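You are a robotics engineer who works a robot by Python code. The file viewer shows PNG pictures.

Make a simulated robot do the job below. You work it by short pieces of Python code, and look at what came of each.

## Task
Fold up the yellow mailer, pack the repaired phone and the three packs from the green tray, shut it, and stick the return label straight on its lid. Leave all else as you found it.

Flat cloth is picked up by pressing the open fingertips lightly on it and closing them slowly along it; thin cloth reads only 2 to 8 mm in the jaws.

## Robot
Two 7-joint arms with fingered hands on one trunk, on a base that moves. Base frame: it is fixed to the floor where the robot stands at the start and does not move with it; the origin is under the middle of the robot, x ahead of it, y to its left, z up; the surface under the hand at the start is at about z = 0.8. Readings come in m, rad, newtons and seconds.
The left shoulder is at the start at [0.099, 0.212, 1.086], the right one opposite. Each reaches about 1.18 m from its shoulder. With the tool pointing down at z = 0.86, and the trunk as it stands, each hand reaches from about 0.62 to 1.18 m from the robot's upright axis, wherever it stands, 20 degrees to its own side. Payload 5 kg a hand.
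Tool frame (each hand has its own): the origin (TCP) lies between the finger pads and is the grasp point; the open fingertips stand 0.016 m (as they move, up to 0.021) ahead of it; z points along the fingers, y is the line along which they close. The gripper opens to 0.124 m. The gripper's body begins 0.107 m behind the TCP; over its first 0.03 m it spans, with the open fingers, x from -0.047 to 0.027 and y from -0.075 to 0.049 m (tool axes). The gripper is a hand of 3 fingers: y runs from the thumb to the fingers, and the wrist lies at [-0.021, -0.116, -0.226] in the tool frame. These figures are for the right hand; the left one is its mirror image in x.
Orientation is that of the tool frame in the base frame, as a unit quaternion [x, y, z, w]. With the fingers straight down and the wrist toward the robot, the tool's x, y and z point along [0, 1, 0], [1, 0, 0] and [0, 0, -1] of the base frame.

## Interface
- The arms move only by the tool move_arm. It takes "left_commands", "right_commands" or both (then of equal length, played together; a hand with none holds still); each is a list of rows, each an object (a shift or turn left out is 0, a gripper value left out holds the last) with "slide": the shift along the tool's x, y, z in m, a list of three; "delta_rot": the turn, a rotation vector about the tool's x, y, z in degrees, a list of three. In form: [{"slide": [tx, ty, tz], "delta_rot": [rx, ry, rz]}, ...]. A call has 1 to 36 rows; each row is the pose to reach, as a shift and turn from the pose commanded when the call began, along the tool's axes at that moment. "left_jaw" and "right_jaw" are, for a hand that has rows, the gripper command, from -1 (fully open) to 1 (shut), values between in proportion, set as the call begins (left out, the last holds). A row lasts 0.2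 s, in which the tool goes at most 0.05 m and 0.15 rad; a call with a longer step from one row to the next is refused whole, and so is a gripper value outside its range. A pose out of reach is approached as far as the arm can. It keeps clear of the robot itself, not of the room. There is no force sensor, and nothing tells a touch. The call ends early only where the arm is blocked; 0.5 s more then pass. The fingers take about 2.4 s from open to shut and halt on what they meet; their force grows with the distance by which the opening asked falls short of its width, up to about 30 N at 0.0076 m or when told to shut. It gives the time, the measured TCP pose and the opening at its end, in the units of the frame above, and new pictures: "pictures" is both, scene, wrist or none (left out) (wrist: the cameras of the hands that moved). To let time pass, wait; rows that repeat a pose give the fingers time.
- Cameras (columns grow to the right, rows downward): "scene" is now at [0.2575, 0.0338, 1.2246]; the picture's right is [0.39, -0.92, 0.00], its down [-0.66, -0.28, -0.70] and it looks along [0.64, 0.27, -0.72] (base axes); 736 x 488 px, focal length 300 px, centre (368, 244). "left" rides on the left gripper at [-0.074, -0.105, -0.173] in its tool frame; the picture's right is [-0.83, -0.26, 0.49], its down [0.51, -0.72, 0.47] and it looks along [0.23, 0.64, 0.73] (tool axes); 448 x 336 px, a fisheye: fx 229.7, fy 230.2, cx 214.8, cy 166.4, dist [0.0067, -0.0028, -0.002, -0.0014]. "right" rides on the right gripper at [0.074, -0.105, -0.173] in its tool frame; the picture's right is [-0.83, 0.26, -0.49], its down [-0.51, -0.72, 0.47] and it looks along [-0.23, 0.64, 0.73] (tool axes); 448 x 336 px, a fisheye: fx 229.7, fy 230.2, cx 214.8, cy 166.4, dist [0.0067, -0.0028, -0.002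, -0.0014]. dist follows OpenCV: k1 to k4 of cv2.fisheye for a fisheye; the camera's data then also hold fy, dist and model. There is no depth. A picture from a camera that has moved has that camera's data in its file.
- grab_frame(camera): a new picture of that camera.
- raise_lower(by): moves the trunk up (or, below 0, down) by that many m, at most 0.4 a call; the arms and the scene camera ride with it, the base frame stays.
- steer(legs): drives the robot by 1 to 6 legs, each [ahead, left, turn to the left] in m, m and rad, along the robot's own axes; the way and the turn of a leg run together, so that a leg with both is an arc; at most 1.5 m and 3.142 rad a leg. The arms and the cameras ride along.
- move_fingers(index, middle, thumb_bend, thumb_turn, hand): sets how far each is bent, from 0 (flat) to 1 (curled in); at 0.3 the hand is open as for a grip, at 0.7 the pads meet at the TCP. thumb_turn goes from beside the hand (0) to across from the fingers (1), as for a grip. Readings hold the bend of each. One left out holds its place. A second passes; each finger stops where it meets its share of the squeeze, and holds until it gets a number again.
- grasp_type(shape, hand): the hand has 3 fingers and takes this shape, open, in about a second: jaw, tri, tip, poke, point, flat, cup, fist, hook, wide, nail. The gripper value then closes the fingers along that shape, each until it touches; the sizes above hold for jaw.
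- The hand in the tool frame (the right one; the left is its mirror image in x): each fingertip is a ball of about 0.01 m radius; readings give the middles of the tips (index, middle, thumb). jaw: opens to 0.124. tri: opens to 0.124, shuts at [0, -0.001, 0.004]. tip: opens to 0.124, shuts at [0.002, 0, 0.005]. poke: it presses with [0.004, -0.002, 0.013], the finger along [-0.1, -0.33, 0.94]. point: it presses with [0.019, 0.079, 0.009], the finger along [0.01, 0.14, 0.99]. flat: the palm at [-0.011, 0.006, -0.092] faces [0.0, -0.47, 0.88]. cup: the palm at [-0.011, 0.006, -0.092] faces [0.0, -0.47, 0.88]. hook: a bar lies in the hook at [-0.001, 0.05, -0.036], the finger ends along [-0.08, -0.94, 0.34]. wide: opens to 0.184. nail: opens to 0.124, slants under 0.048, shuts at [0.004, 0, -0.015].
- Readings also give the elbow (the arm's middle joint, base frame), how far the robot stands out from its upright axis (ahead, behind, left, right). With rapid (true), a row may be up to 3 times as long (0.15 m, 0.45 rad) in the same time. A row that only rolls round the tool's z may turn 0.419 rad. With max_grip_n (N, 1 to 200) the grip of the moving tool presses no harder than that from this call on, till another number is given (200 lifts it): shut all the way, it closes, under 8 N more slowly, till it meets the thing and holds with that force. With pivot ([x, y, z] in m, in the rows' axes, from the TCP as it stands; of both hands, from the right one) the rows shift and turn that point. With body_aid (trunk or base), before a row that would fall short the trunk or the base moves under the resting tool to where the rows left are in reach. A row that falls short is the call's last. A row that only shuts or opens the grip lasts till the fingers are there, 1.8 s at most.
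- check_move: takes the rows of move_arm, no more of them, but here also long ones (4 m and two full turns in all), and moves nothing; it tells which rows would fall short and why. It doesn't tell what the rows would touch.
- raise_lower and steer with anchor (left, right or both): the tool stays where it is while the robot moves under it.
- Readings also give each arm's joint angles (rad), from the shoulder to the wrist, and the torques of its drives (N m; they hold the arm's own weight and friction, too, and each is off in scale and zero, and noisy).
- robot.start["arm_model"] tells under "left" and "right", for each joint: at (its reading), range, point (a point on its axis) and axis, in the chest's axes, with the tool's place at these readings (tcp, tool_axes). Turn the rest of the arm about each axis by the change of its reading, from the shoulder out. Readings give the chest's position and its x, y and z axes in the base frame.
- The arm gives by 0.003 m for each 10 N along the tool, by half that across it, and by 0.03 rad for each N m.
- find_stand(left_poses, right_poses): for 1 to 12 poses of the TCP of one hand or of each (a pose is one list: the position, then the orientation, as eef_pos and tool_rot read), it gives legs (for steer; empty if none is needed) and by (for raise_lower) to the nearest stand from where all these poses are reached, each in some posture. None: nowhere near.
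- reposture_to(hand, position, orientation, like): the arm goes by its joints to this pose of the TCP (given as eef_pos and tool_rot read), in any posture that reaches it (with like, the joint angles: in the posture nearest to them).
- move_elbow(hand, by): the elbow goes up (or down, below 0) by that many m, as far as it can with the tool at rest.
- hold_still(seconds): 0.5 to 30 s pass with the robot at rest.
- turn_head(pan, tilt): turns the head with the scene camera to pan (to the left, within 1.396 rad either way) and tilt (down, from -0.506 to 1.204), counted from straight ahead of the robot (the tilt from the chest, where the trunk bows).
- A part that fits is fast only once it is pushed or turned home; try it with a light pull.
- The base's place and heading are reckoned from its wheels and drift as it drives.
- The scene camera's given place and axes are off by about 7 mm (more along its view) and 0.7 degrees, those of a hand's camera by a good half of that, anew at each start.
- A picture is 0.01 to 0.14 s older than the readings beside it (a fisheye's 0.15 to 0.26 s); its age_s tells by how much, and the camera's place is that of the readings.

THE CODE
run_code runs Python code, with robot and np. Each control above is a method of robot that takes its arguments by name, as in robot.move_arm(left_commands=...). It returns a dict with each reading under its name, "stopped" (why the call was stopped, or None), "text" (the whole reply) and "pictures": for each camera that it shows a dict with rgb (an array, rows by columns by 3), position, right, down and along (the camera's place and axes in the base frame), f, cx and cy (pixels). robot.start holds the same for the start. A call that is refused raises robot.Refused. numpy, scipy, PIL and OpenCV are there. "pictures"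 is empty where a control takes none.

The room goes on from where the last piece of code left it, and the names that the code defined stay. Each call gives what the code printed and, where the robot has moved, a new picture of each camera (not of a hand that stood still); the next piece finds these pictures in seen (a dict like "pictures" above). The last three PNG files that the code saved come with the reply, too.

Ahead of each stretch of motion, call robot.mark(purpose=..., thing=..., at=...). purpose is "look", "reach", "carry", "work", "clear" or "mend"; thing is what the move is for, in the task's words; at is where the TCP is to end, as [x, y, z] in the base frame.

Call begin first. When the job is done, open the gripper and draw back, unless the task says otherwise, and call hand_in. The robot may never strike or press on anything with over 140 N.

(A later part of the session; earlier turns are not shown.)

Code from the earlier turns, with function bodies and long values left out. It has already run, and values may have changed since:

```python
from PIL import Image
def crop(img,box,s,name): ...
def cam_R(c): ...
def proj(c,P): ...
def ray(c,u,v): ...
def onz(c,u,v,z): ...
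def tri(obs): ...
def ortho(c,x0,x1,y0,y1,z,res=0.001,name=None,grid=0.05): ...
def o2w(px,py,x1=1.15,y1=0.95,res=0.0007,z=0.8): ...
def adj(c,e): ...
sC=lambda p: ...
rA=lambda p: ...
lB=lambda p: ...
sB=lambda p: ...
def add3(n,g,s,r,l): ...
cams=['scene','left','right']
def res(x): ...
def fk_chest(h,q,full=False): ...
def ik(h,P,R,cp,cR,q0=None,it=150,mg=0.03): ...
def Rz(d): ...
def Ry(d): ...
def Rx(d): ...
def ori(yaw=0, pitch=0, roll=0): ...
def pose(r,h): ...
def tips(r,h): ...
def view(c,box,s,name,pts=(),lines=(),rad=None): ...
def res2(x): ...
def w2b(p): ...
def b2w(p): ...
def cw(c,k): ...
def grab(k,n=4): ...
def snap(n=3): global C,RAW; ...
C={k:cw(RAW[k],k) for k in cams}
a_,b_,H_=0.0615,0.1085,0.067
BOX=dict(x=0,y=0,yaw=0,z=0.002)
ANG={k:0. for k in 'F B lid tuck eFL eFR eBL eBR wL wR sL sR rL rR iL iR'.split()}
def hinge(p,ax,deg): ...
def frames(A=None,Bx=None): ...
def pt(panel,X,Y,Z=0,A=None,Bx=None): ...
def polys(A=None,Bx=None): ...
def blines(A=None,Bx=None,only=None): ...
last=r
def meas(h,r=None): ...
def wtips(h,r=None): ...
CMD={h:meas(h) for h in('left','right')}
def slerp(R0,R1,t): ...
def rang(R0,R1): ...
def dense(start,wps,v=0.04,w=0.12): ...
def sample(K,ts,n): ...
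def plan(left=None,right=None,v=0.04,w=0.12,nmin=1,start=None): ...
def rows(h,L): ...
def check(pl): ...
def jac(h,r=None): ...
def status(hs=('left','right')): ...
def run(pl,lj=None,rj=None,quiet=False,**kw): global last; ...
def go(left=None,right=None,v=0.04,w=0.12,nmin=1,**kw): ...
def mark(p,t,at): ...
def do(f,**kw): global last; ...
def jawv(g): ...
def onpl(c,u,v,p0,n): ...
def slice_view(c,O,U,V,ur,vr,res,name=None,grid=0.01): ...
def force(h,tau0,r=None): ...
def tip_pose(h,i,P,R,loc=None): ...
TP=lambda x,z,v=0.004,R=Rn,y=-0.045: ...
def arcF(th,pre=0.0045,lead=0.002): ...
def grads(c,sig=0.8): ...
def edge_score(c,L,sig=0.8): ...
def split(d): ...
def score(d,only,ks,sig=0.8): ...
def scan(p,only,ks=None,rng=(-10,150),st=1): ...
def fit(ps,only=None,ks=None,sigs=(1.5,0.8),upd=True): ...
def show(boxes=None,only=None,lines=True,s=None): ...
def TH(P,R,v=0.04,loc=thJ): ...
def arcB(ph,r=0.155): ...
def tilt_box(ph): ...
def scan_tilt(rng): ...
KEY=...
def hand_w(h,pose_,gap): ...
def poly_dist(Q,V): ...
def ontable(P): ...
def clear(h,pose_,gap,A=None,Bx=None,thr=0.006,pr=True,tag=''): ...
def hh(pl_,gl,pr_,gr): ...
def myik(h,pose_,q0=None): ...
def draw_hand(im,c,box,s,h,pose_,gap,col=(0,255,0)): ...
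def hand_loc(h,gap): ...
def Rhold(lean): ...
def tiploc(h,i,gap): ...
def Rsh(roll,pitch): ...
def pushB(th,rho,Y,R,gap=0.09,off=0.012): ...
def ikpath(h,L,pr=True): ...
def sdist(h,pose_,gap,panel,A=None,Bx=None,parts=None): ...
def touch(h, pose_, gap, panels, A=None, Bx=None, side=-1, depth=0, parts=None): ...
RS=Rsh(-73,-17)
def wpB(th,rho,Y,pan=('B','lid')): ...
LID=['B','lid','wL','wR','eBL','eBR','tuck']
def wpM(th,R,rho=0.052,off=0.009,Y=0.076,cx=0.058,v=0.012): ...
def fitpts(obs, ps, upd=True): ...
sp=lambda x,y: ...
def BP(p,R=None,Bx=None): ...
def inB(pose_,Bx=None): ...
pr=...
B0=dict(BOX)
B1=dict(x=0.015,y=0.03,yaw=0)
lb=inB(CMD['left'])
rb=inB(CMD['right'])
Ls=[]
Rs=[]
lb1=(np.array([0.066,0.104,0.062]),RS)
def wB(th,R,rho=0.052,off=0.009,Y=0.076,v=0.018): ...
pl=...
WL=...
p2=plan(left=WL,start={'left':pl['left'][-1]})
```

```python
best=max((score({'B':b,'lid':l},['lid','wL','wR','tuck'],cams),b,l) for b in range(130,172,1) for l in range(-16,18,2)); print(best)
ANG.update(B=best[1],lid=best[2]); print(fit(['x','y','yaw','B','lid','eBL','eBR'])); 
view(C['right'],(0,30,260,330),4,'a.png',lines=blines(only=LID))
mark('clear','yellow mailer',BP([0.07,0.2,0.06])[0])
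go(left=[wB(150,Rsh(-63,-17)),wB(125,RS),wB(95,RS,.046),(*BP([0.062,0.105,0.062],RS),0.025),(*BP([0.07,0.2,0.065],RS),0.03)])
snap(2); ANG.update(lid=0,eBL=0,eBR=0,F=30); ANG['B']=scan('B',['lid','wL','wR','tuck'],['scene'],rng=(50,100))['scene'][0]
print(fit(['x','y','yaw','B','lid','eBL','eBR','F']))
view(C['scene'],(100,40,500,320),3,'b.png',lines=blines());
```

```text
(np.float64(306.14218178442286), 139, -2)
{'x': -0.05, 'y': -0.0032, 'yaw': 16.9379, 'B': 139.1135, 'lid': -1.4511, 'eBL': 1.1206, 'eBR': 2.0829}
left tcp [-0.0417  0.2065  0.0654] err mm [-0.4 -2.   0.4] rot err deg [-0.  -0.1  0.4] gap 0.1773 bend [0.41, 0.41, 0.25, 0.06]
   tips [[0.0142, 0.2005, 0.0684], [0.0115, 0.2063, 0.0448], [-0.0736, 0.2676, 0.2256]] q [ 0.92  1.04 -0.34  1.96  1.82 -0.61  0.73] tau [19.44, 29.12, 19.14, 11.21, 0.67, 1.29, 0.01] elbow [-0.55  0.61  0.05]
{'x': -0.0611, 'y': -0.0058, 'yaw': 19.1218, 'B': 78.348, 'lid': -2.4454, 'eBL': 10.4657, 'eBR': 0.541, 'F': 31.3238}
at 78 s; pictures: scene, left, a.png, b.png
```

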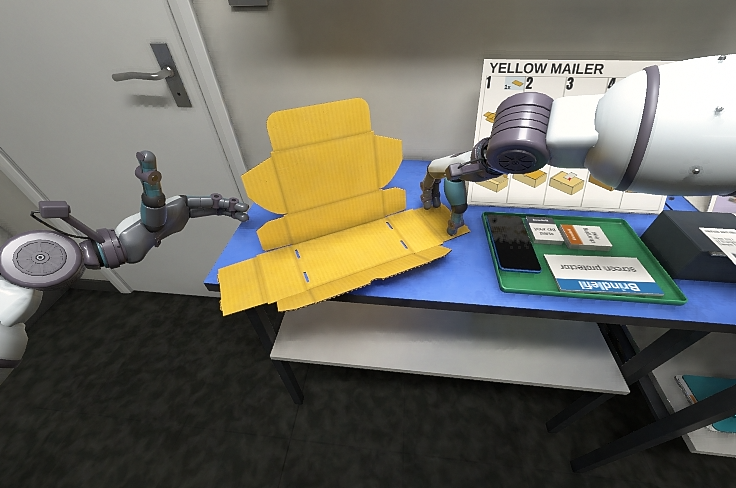

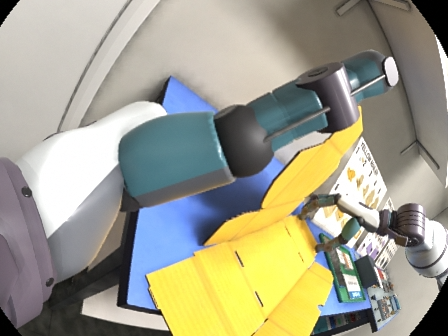

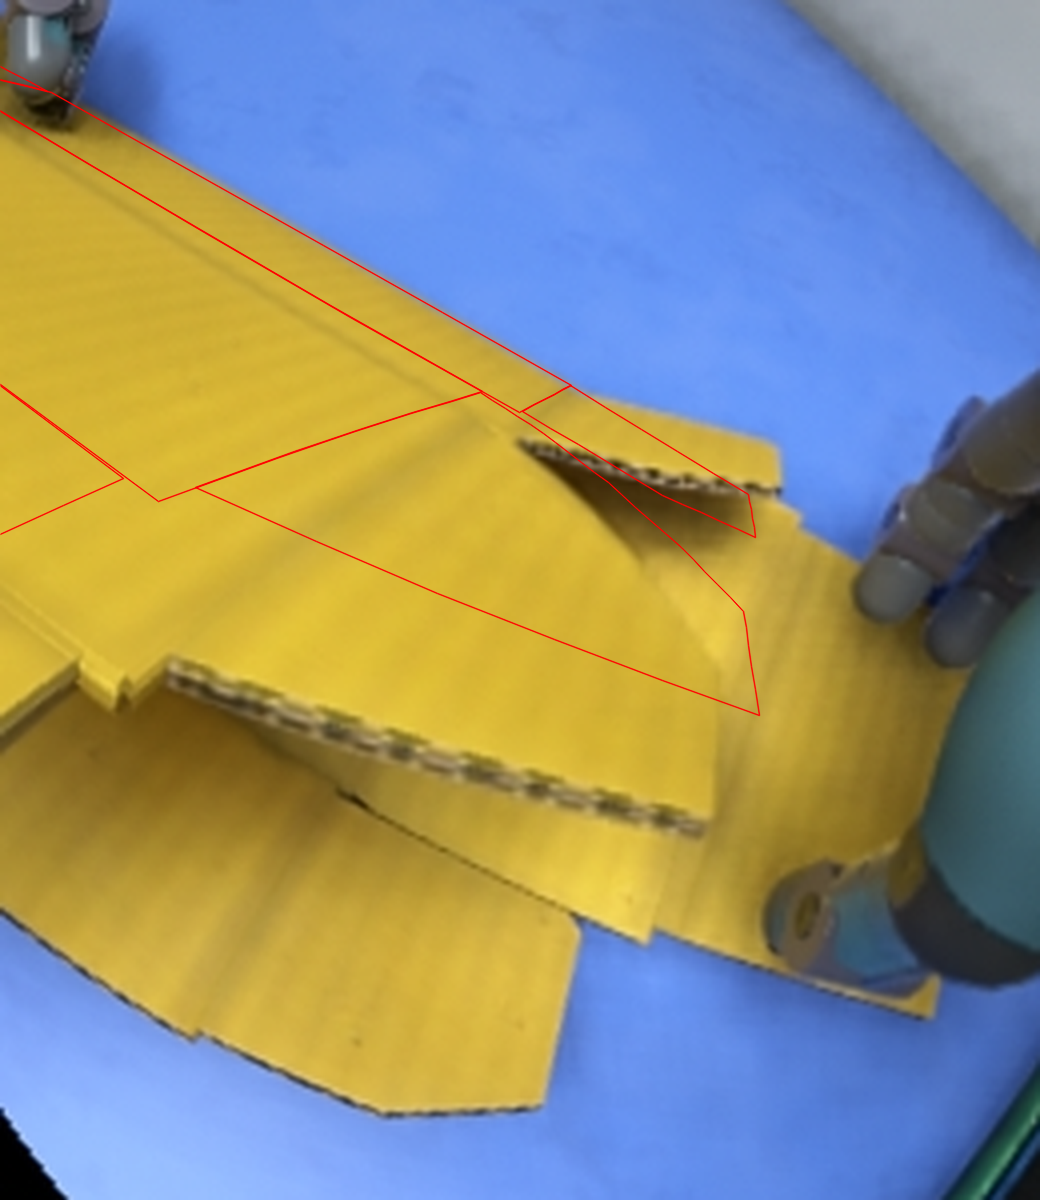

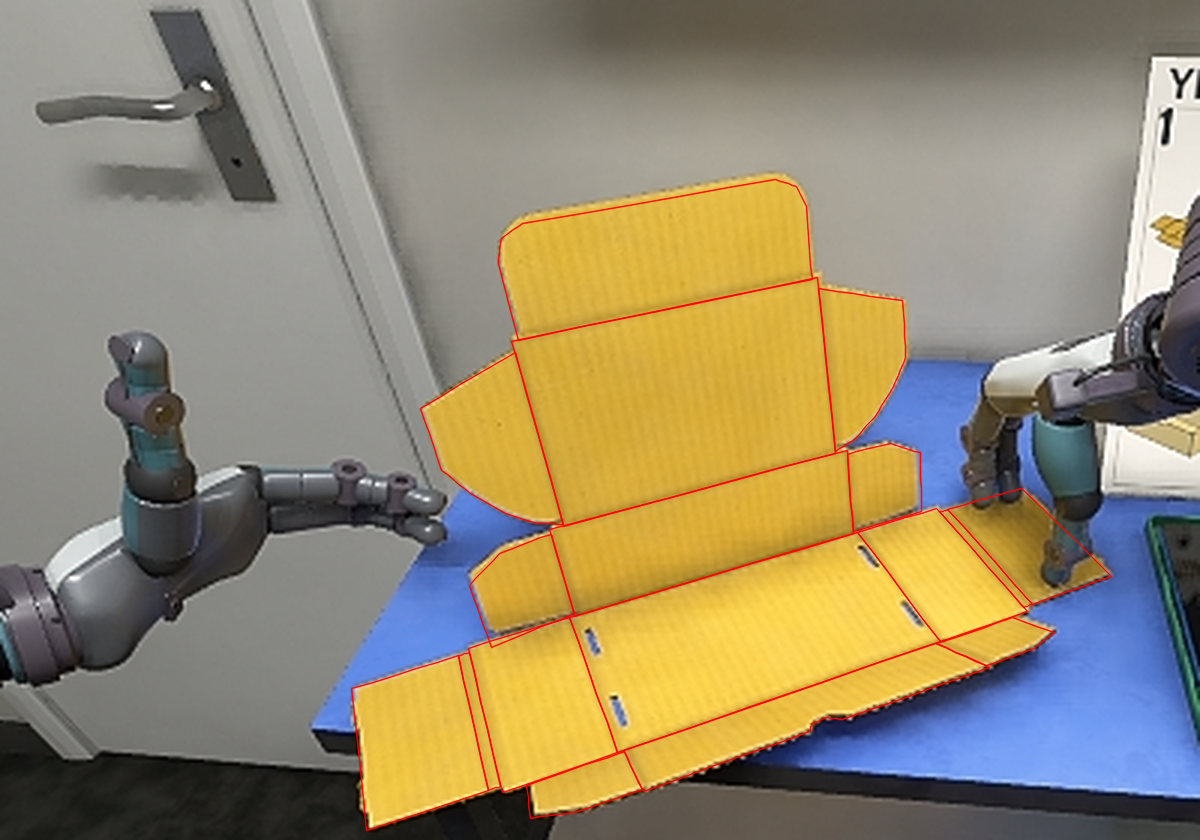

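```python
ANG.update(B=76,lid=0,eBL=0,eBR=0); print(fit(['x','y','yaw','B'],ks=['scene','left']))
KEY[0.15]=dict(t=(0.085,-0.002),d=(0.076,-0.02),p=(0.061,-0.044),tt=(-0.085,-0.004),ti=(-0.08,-0.026),tm=(-0.07,-0.058))
tgt=BP([0.028,0.055,0.04],ori(-90))
pl=plan(left=[(BP([0.0,0.235,0.12])[0],slerp(CMD['left'][1],tgt[1],0.3)),(BP([-0.01,0.17,0.13])[0],slerp(CMD['left'][1],tgt[1],0.7)),(*BP([0.02,0.07,0.08],ori(-90)),0.03),(*tgt,0.015)])
for i,p in enumerate(pl['left']):
    c_=clear('left',p,0.15,pr=False)
    if c_: print(i,c_)
print(len(pl['left']),hh(pl['left'][-1],.15,CMD['right'],.07)); ikpath('left',pl['left']); check(pl)
```

```text
{'x': -0.0618, 'y': -0.0059, 'yaw': 18.9446, 'B': 76.3058}
18 ('md3', 'ix1', 0.159)
left end q [ 1.59  0.67 -0.81  1.92  1.37 -1.41 -0.25] worst 0.0001 elbow [-0.33  0.48  0.08]
every row is in reach
left fingertips at the last pose, as now bent (base frame): [[0.608, 0.513, 0.835], [0.626, 0.529, 0.835], [0.449, 0.502, 0.943]]
at 78 s; pictures: scene
```

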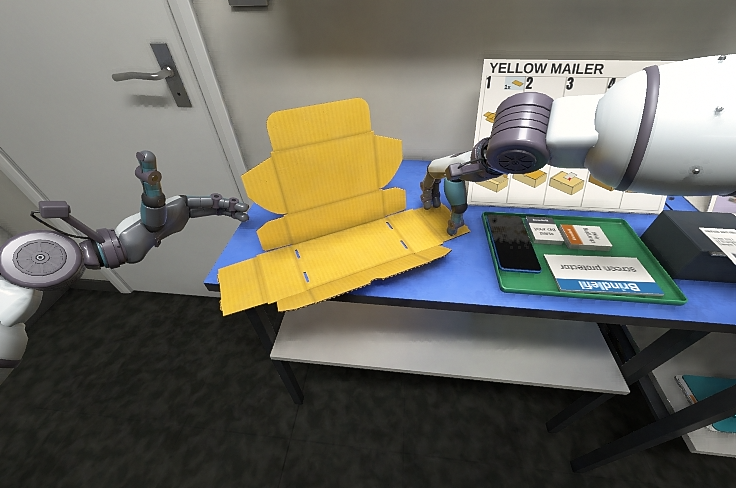

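```python
mark('mend','yellow mailer',tgt[0])
do('grasp_type',shape='wide',hand='left')
run(pl,lj=-0.63); print(last['left_fingertips'])
snap(2); bx_=(150,60,450,320); im=view(C['scene'],bx_,4,None)
draw_hand(im,C['scene'],bx_,4,'left',meas('left'),0.15); Image.fromarray(im).save('a.png')
view(C['right'],(0,0,220,240),5,'b.png',pts=wtips('left'),rad=0.01);
```

```text
left tcp [-0.0526  0.0541  0.0417] err mm [ 0.6 -1.1  1.7] rot err deg [0.1 0.3 0.3] gap 0.1482 bend [0.25, 0.25, 0.0, 1.0]
   tips [[-0.0325, -0.0272, 0.0457], [-0.0091, -0.0207, 0.0444], [-0.0806, 0.135, 0.0475]] q [ 1.58  0.66 -0.8   1.92  1.36 -1.42 -0.24] tau [28.02, 7.6, 19.19, 9.28, 0.44, 1.27, 0.37] elbow [-0.33  0.48  0.08]
[[-0.0078, 0.0834, -0.0043], [0.0165, 0.085, -0.0031], [0.0002, -0.0856, -0.0055]]
at 84 s; pictures: scene, left, a.png, b.png
```

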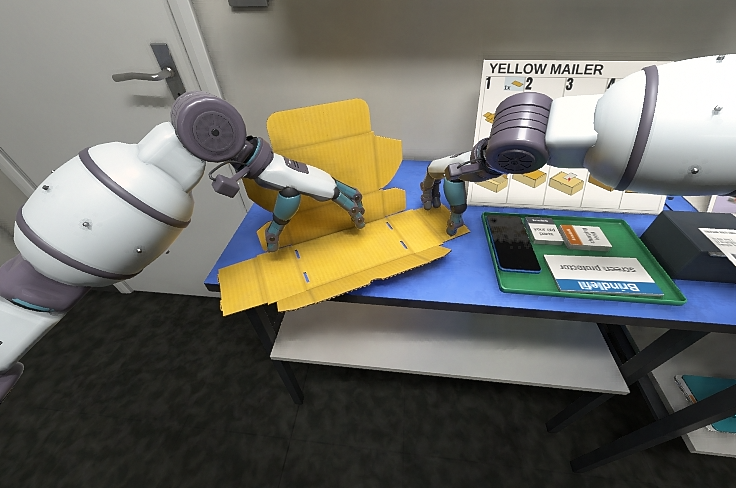

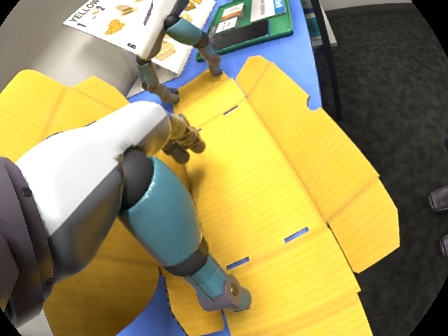

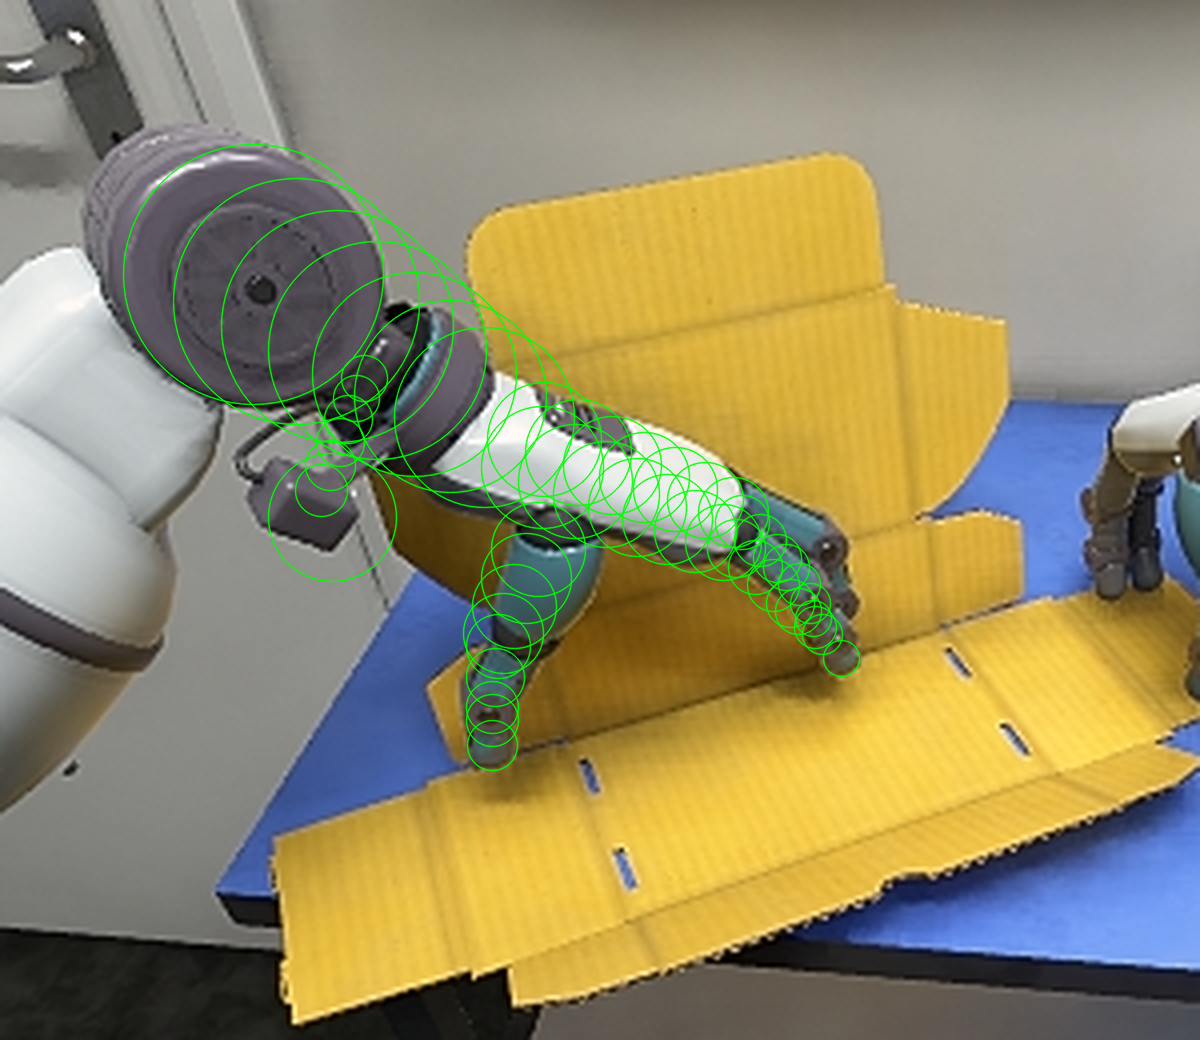

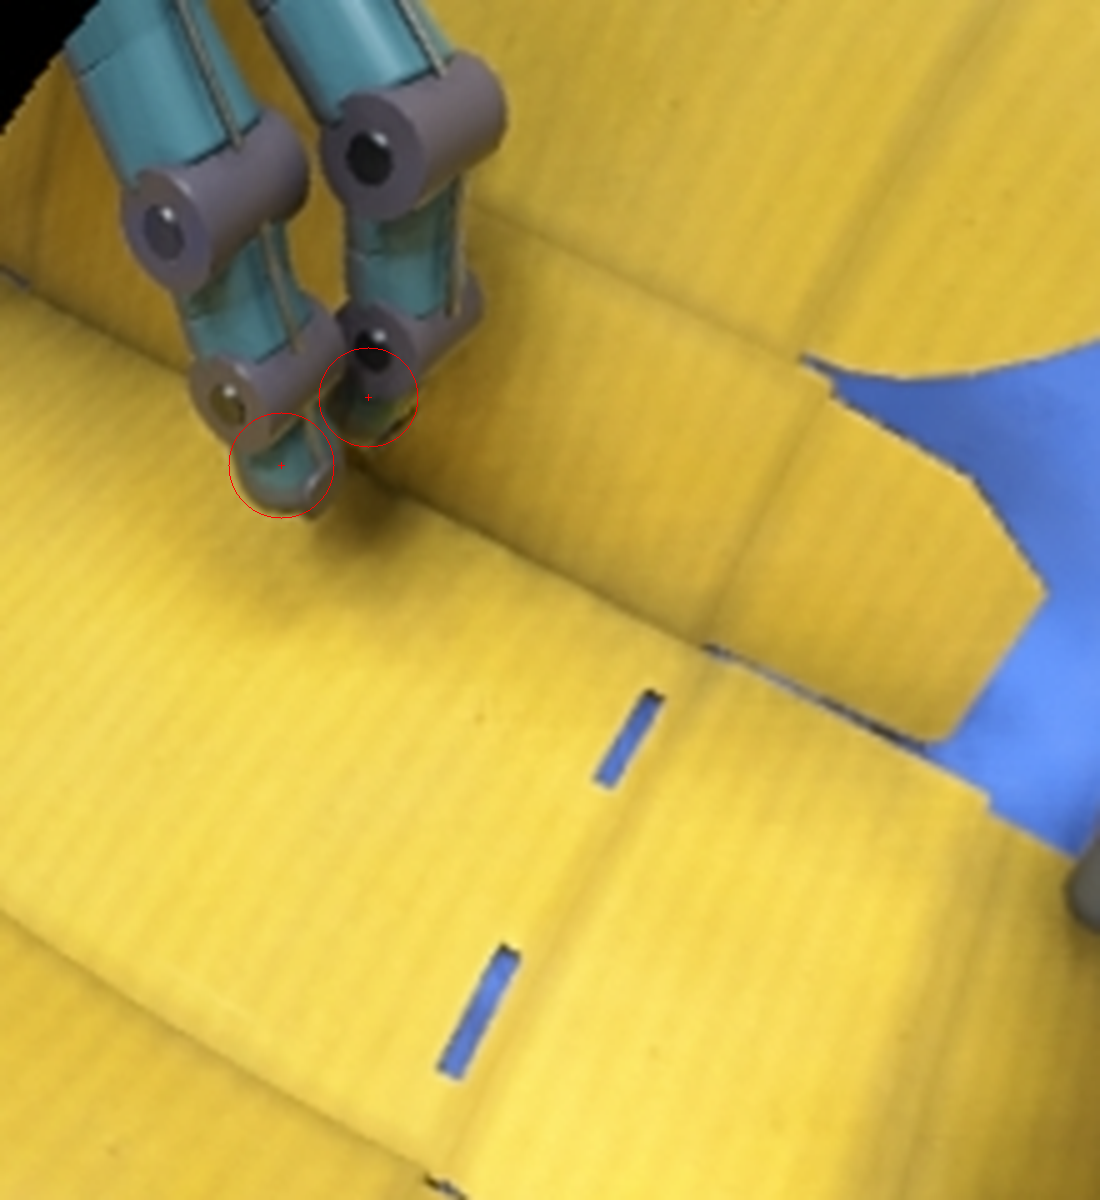

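```python
KEY[0.15]=dict(t=(0.085,-0.004),d=(0.078,-0.022),p=(0.064,-0.045),tt=(-0.0856,-0.0055),ti=(-0.08,-0.028),tm=(-0.07,-0.059))
hl=([0.028,0.068,0.0055],ori(-90))
mark('mend','yellow mailer',BP(*hl)[0])
go(left=[(*BP([0.028,0.068,0.018],ori(-90)),0.012),(*BP(*hl),0.004)])
B0=dict(BOX); B1=dict(x=0.015,y=0.03,yaw=0)
pr=plan(right=[(CMD['right'][0]+[0,-0.003,0.03],None,0.015),([-0.03,-0.22,0.11],ori(15,10)),([-0.08,-0.15,0.12],ori(10,30)),([-0.09,-0.09,0.10],ori(5,42))],w=0.1)
n=len(pr['right']); print(n)
pr=plan(right=[(CMD['right'][0]+[0,-0.003,0.03],None,0.015),([-0.03,-0.22,0.11],ori(15,10)),([-0.08,-0.15,0.12],ori(10,30)),([-0.09,-0.09,0.10],ori(5,42))],w=0.1,nmin=15)
Ls=[];bad=[]
for i in range(15):
    f=np.clip((i-1)/11,0,1); s=f*f*(3-2*f); Bx={k:B0[k]+s*(B1[k]-B0[k]) for k in B1}
    Ls.append(BP(*hl,Bx)); c_=clear('right',pr['right'][i],0.06,Bx=Bx,pr=False); 
    if c_ and i>1: bad.append((i,c_))
    if hh(Ls[-1],.15,pr['right'][i],.06)[2]<0.02: bad.append((i,'hh'))
print(bad)
x=robot.check_move(left_commands=rows('left',Ls),right_commands=rows('right',pr['right']))['text']; print(x)
if not bad and 'every row' in x:
    mark('mend','yellow mailer',Ls[-1][0])
    run({'left':Ls,'right':pr['right']},rj=jawv(0.045))
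    BOX.update(B1); snap(2); print(fit(['x','y','yaw','B'],sigs=(3,1.5,0.8))); show({'scene':(150,40,500,320)})
```

```text
left tcp [-0.0572  0.0669  0.0085] err mm [ 0.2 -0.6  3. ] rot err deg [-0.7 -0.3  0. ] gap 0.1484 bend [0.25, 0.24, 0.0, 1.0]
   tips [[-0.0375, -0.0144, 0.0139], [-0.014, -0.0081, 0.0128], [-0.0848, 0.148, 0.0129]] q [ 1.53  0.7  -0.8   1.93  1.36 -1.36 -0.29] tau [24.69, 8.48, 15.49, 9.01, 0.56, 0.51, 0.39] elbow [-0.34  0.49  0.07]
10
[]
right hand would fall short: row 14, 15 (row 14: joint 4 at its end (1 is at the shoulder); short by 0.019 m and 0.07 rad; the last pose is in reach with the trunk moved by 0.05 m; with body_aid the robot looks for a place from which the rows are in reach)
left fingertips at the last pose, as now bent (base frame): [[0.675, 0.557, 0.81], [0.697, 0.566, 0.809], [0.615, 0.715, 0.81]]
right fingertips at the last pose, as now bent (base frame): [[0.63, 0.439, 0.926], [0.641, 0.417, 0.926], [0.574, 0.398, 0.866]]
at 85 s; pictures: scene, left
```

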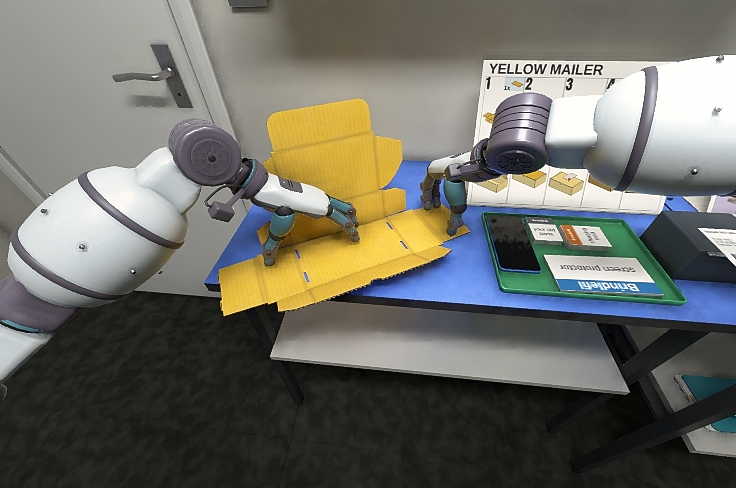

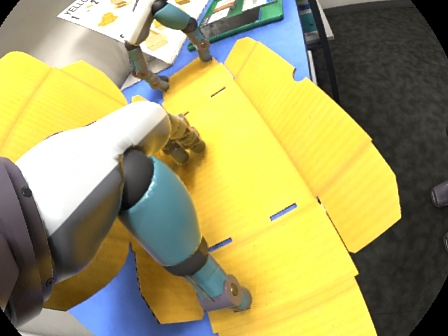

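```python
B1=dict(x=0.04,y=0.03,yaw=0)
pr=plan(right=[(CMD['right'][0]+[0,-0.003,0.03],None,0.015),([-0.03,-0.22,0.11],ori(20,10)),([-0.06,-0.15,0.12],ori(20,30)),([-0.065,-0.08,0.10],ori(20,42))],w=0.1,nmin=15)
Ls=[];bad=[]
for i in range(15):
    f=np.clip((i-1)/11,0,1); s=f*f*(3-2*f); Bx={k:B0[k]+s*(B1[k]-B0[k]) for k in B1}
    Ls.append(BP(*hl,Bx)); c_=clear('right',pr['right'][i],0.06,Bx=Bx,pr=False); 
    if c_ and i>1: bad.append((i,c_))
    if hh(Ls[-1],.15,pr['right'][i],.06)[2]<0.02: bad.append((i,'hh'))
print(bad)
x=robot.check_move(left_commands=rows('left',Ls),right_commands=rows('right',pr['right']))['text']; print(x)
if not bad and 'every row' in x:
    mark('mend','yellow mailer',Ls[-1][0])
    run({'left':Ls,'right':pr['right']},rj=jawv(0.045))
    BOX.update(B1); snap(2); print(fit(['x','y','yaw','B'],sigs=(3,1.5,0.8))); show({'scene':(150,40,500,320)})
```

```text
[]
every row is in reach
left fingertips at the last pose, as now bent (base frame): [[0.698, 0.567, 0.81], [0.72, 0.576, 0.808], [0.637, 0.725, 0.81]]
right fingertips at the last pose, as now bent (base frame): [[0.641, 0.464, 0.926], [0.658, 0.447, 0.926], [0.598, 0.411, 0.866]]
left tcp [0.0699 0.0946 0.0091] err mm [ 1.9 -3.4  3.6] rot err deg [-1.1 -0.1  0. ] gap 0.1487 bend [0.25, 0.25, 0.0, 1.0]
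   tips [[0.0621, 0.0112, 0.015], [0.0857, 0.0112, 0.0132], [0.0699, 0.1805, 0.0123]] q [ 1.69  0.53 -0.82  1.41  1.56 -1.52 -0.89] tau [29.73, 6.51, 13.06, 8.89, -0.2, 0.09, 0.37] elbow [-0.27  0.43  0.1 ]
right tcp [-0.0633 -0.0789  0.1012] err mm [1.7 1.1 1.2] rot err deg [ 0.1 -0.   0.1] gap 0.0459 bend [0.56, 0.56, 0.55, 1.0]
   tips [[-0.0404, -0.0627, 0.119], [-0.0333, -0.0838, 0.1187], [-0.0852, -0.0864, 0.0767]] q [ 2.17  1.02 -1.81  2.44 -0.09 -1.08  1.65] tau [27.91, 1.01, 16.31, 3.32, -1.6, -0.2, -0.06] elbow [-0.36 -0.61  0.27]
{'x': 0.0209, 'y': 0.0262, 'yaw': 7.3057, 'B': 63.8959}
at 89 s; pictures: scene, right, left, a.png, b.png, c.png
```

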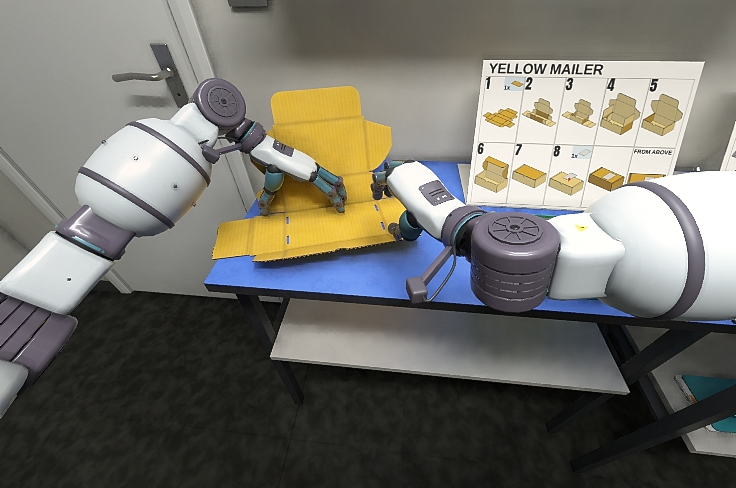

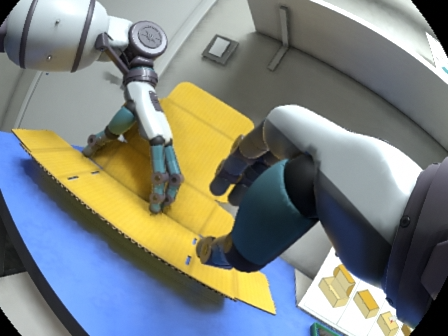

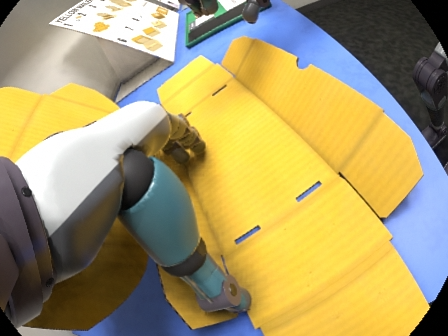

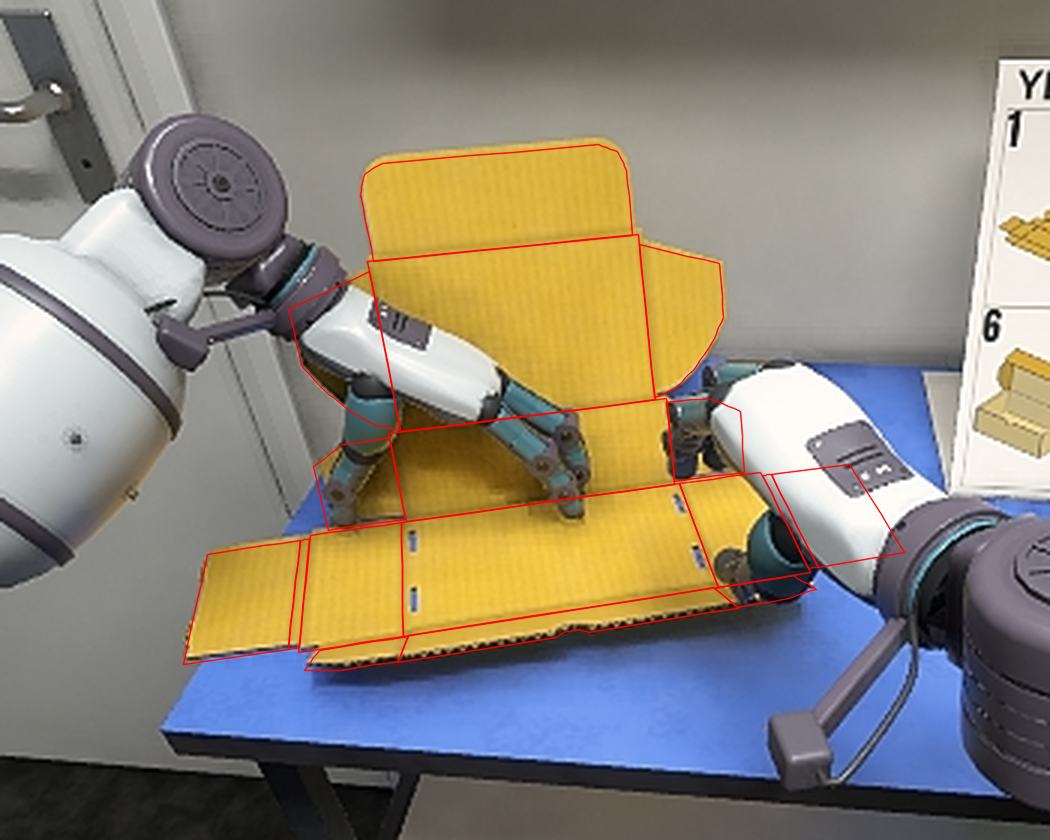

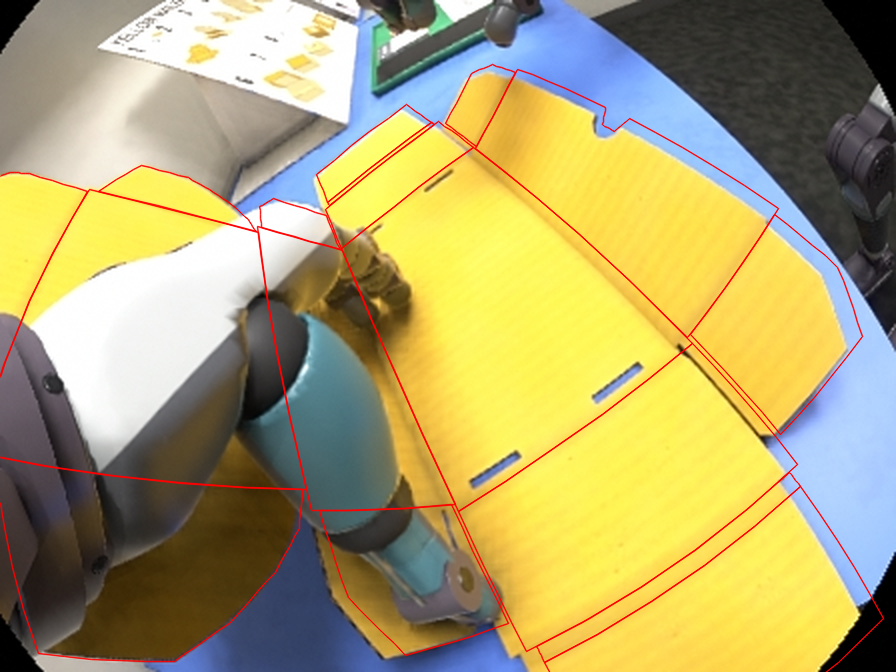

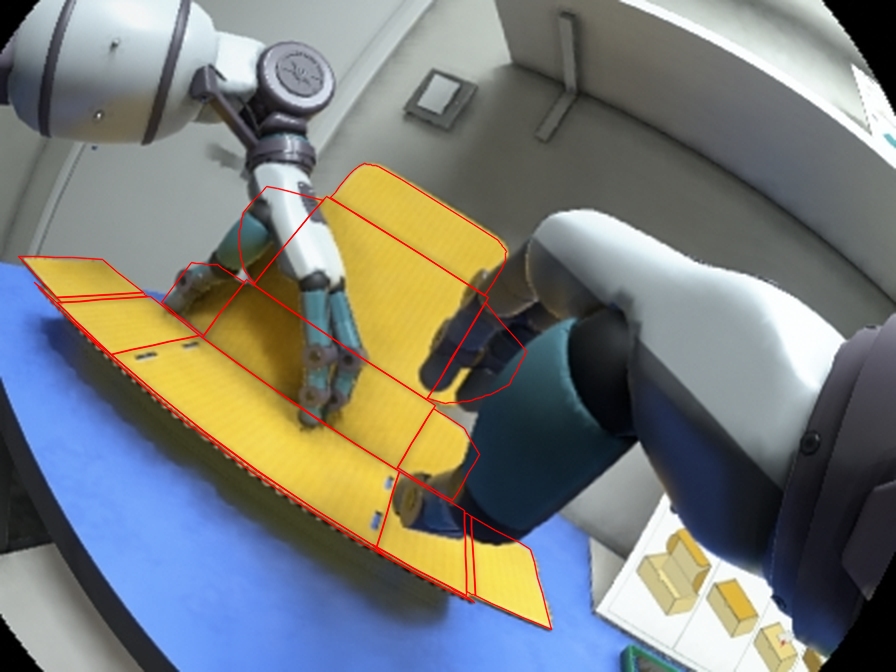

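```python
hl=([0.024,0.068,0.004],ori(-90))
mark('mend','yellow mailer',BP(*hl)[0])
p=CMD['left'][0]
go(left=[(p+[-0.006,0,0.012],None,0.008),(*BP([0.024,0.068,0.02],ori(-90)),0.012)])
snap(2); ANG['B']=75; print(fit(['x','y','yaw','B','F'],sigs=(2.5,1.5,0.8)))
go(left=[(*BP(*hl),0.005)])
snap(2); print(fit(['x','y','yaw','B','F']));show({'scene':(150,40,500,320)})
```

```text
left tcp [0.0385 0.0964 0.0185] err mm [ 2.4 -0.3 -1.5] rot err deg [ 0.   0.3 -0.1] gap 0.1493 bend [0.25, 0.25, 0.0, 1.0]
   tips [[0.0413, 0.0127, 0.0227], [0.0644, 0.0142, 0.0207], [0.0277, 0.182, 0.0245]] q [ 1.65  0.59 -0.8   1.57  1.51 -1.47 -0.69] tau [31.99, 6.75, 18.11, 11.08, 1.13, 0.74, 0.39] elbow [-0.3   0.46  0.09]
{'x': 0.0265, 'y': 0.0266, 'yaw': 7.477, 'B': 65.4782, 'F': 31.7206}
left tcp [0.0413 0.0958 0.0091] err mm [-0.2 -1.4  5.1] rot err deg [-0.8 -0.1  0.1] gap 0.1496 bend [0.25, 0.24, 0.0, 1.0]
   tips [[0.0445, 0.0121, 0.0146], [0.0679, 0.0135, 0.014], [0.0299, 0.1814, 0.0137]] q [ 1.63  0.59 -0.8   1.56  1.51 -1.45 -0.7 ] tau [28.69, 7.19, 14.36, 8.3, -0.23, 0.56, 0.43] elbow [-0.3   0.45  0.08]
{'x': 0.0271, 'y': 0.028, 'yaw': 7.1803, 'B': 65.7129, 'F': 30.7499}
at 92 s; pictures: scene, left, a.png, b.png, c.png
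```

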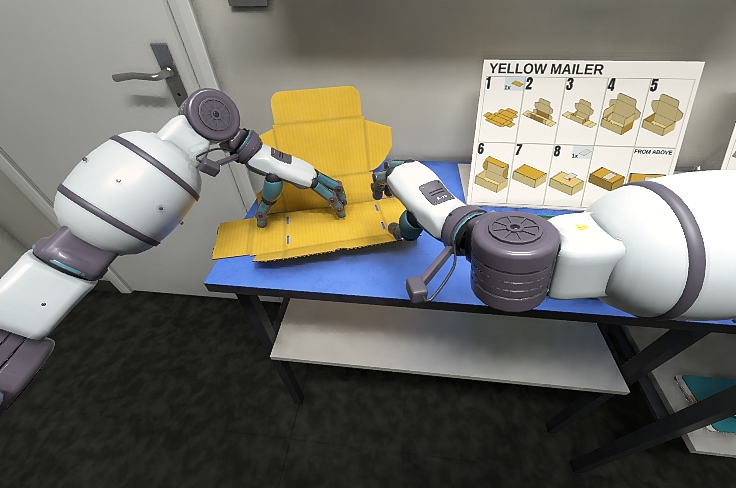

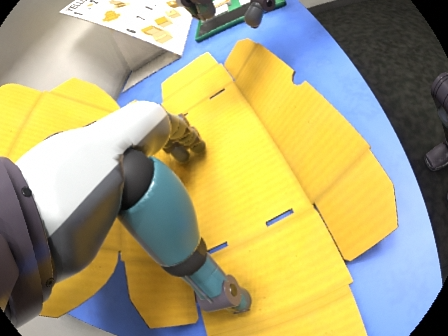

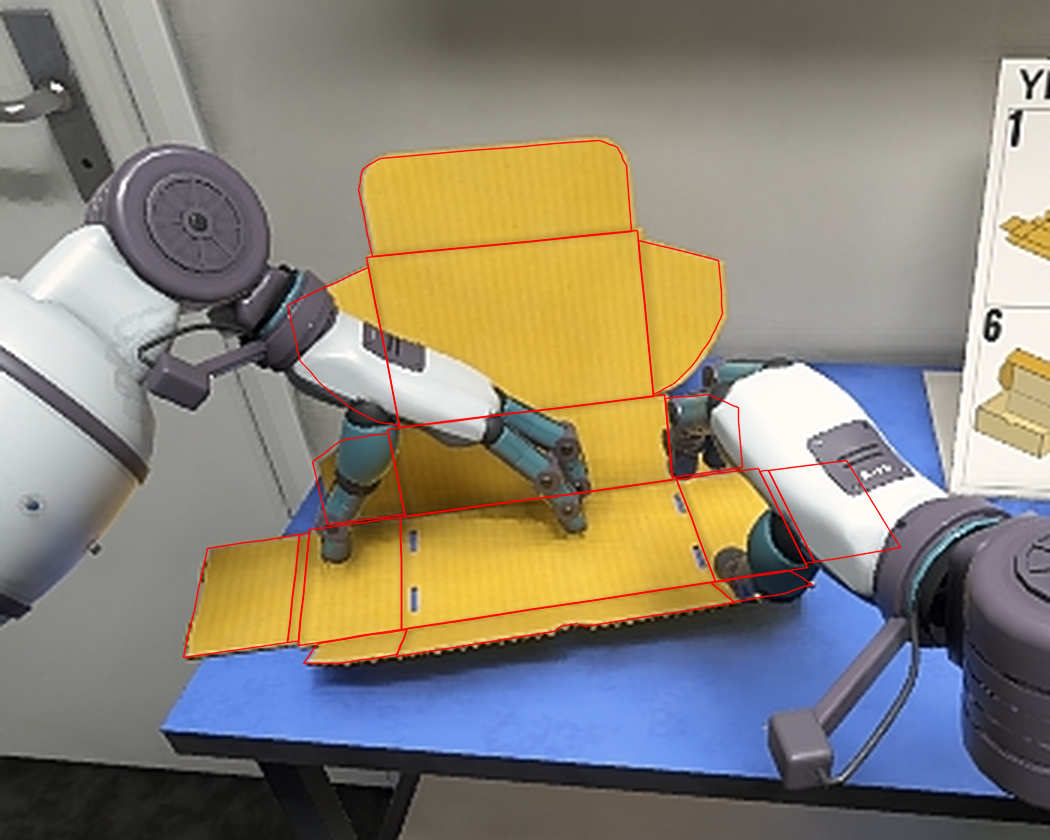

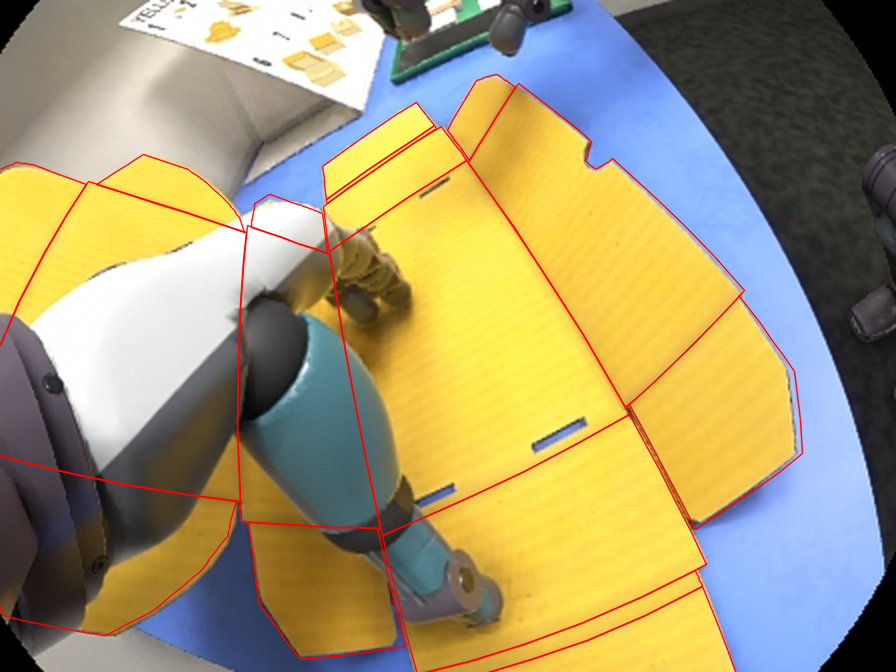

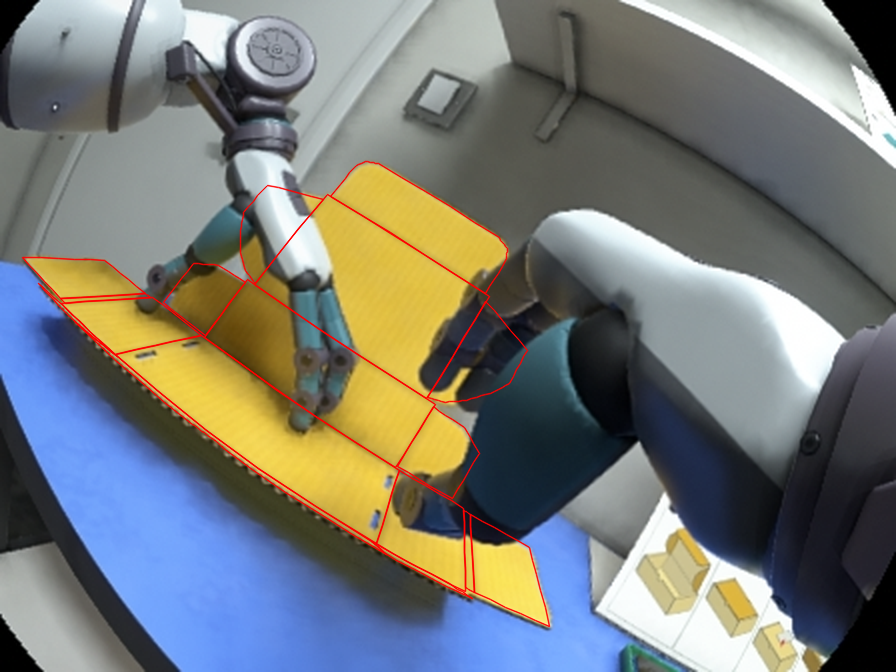

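```python
th45=np.array(last['right_fingertips'][2])
def wF(th,pitch,rho=0.052,off=0.0135,Y=-0.068,v=0.018,yaw=10):
    t=np.radians(th); P=np.array([-a_-rho*np.cos(t)-off*np.sin(t),Y,0.003+rho*np.sin(t)-off*np.cos(t)]); R=ori(yaw,pitch)
    return (*BP(P-R@th45,R),v)
R48=ori(10,48)
W=[(*BP(np.array([-0.14,-0.072,0.05])-R48@th45,R48),0.03),(*BP(np.array([-0.138,-0.068,0.022])-R48@th45,R48),0.02),wF(33,48,.056,v=0.012),wF(50,48),wF(70,46),wF(90,44),wF(110,40),wF(130,36),wF(142,34,v=0.01),wF(152,33,off=0.011,v=0.006)]
for th,p in zip((31,31,33,50,70,90,110,130,142,150),W): clear('right',p[:2],0.045,{'F':th},tag=(th,hh(CMD['left'],.15,p[:2],.045)))
pl=plan(right=W); check(pl)
```

```text
(31, ('ix1', 'ix3', 0.114)) right []
(31, ('ix2', 'ix3', 0.104)) right []
(33, ('ix2', 'ix3', 0.085)) right ['th3-F(out) -1']
(50, ('ix2', 'ix3', 0.079)) right ['th3-F(out) -1']
(70, ('ix1', 'ix3', 0.073)) right ['th3-F(out) -2']
(90, ('ix1', 'ix3', 0.065)) right ['th3-F(out) -2']
(110, ('ix1', 'ix3', 0.055)) right ['th3-F(out) -2']
(130, ('md1', 'ix3', 0.046)) right ['th3-F(out) -2']
(142, ('md2', 'ix3', 0.038)) right ['th3-F(out) -2']
(150, ('md2', 'ix3', 0.031)) right ['th3-F(out) -7']
every row is in reach
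right fingertips at the last pose, as now bent (base frame): [[0.717, 0.541, 0.871], [0.732, 0.524, 0.871], [0.679, 0.499, 0.837]]
at 92 s; pictures: scene
```

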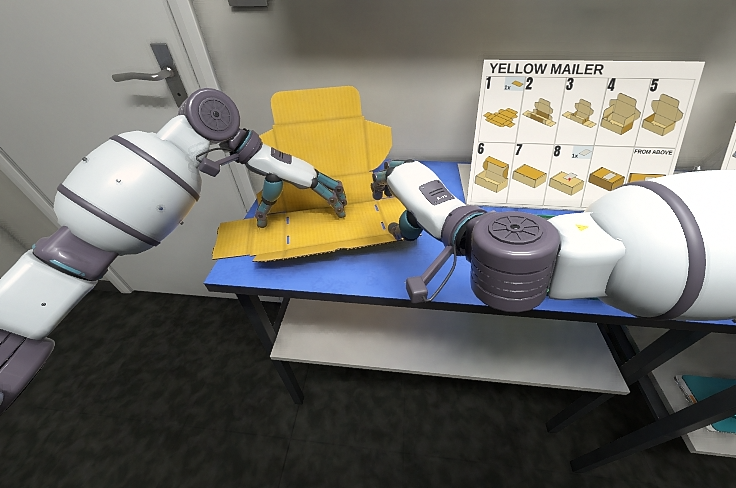

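```python
mark('work','yellow mailer',W[-1][0])
run(pl); snap(2)
print(scan('F',['F'],rng=(120,170)))
view(C['left'],(150,0,448,336),4,'a.png',lines=blines({'F':150},only=['F','eFL','eFR']));
```

```text
right tcp [ 0.0399 -0.0334  0.0607] err mm [-0.7  1.2  3. ] rot err deg [0.1 0.1 0.1] gap 0.0434 bend [0.56, 0.56, 0.57, 1.0]
   tips [[0.066, -0.0176, 0.074], [0.072, -0.039, 0.0738], [0.0167, -0.0396, 0.0403]] q [ 2.2   0.8  -1.81  2.14  0.17 -1.03  1.6 ] tau [34.26, 0.69, 16.39, -0.39, -1.17, -0.08, -0.03] elbow [-0.29 -0.53  0.28]
{'scene': (166.0, 1.9), 'left': (146.0, 3.7), 'right': (138.0, 1.0)}
at 95 s; pictures: scene, right, a.png
```

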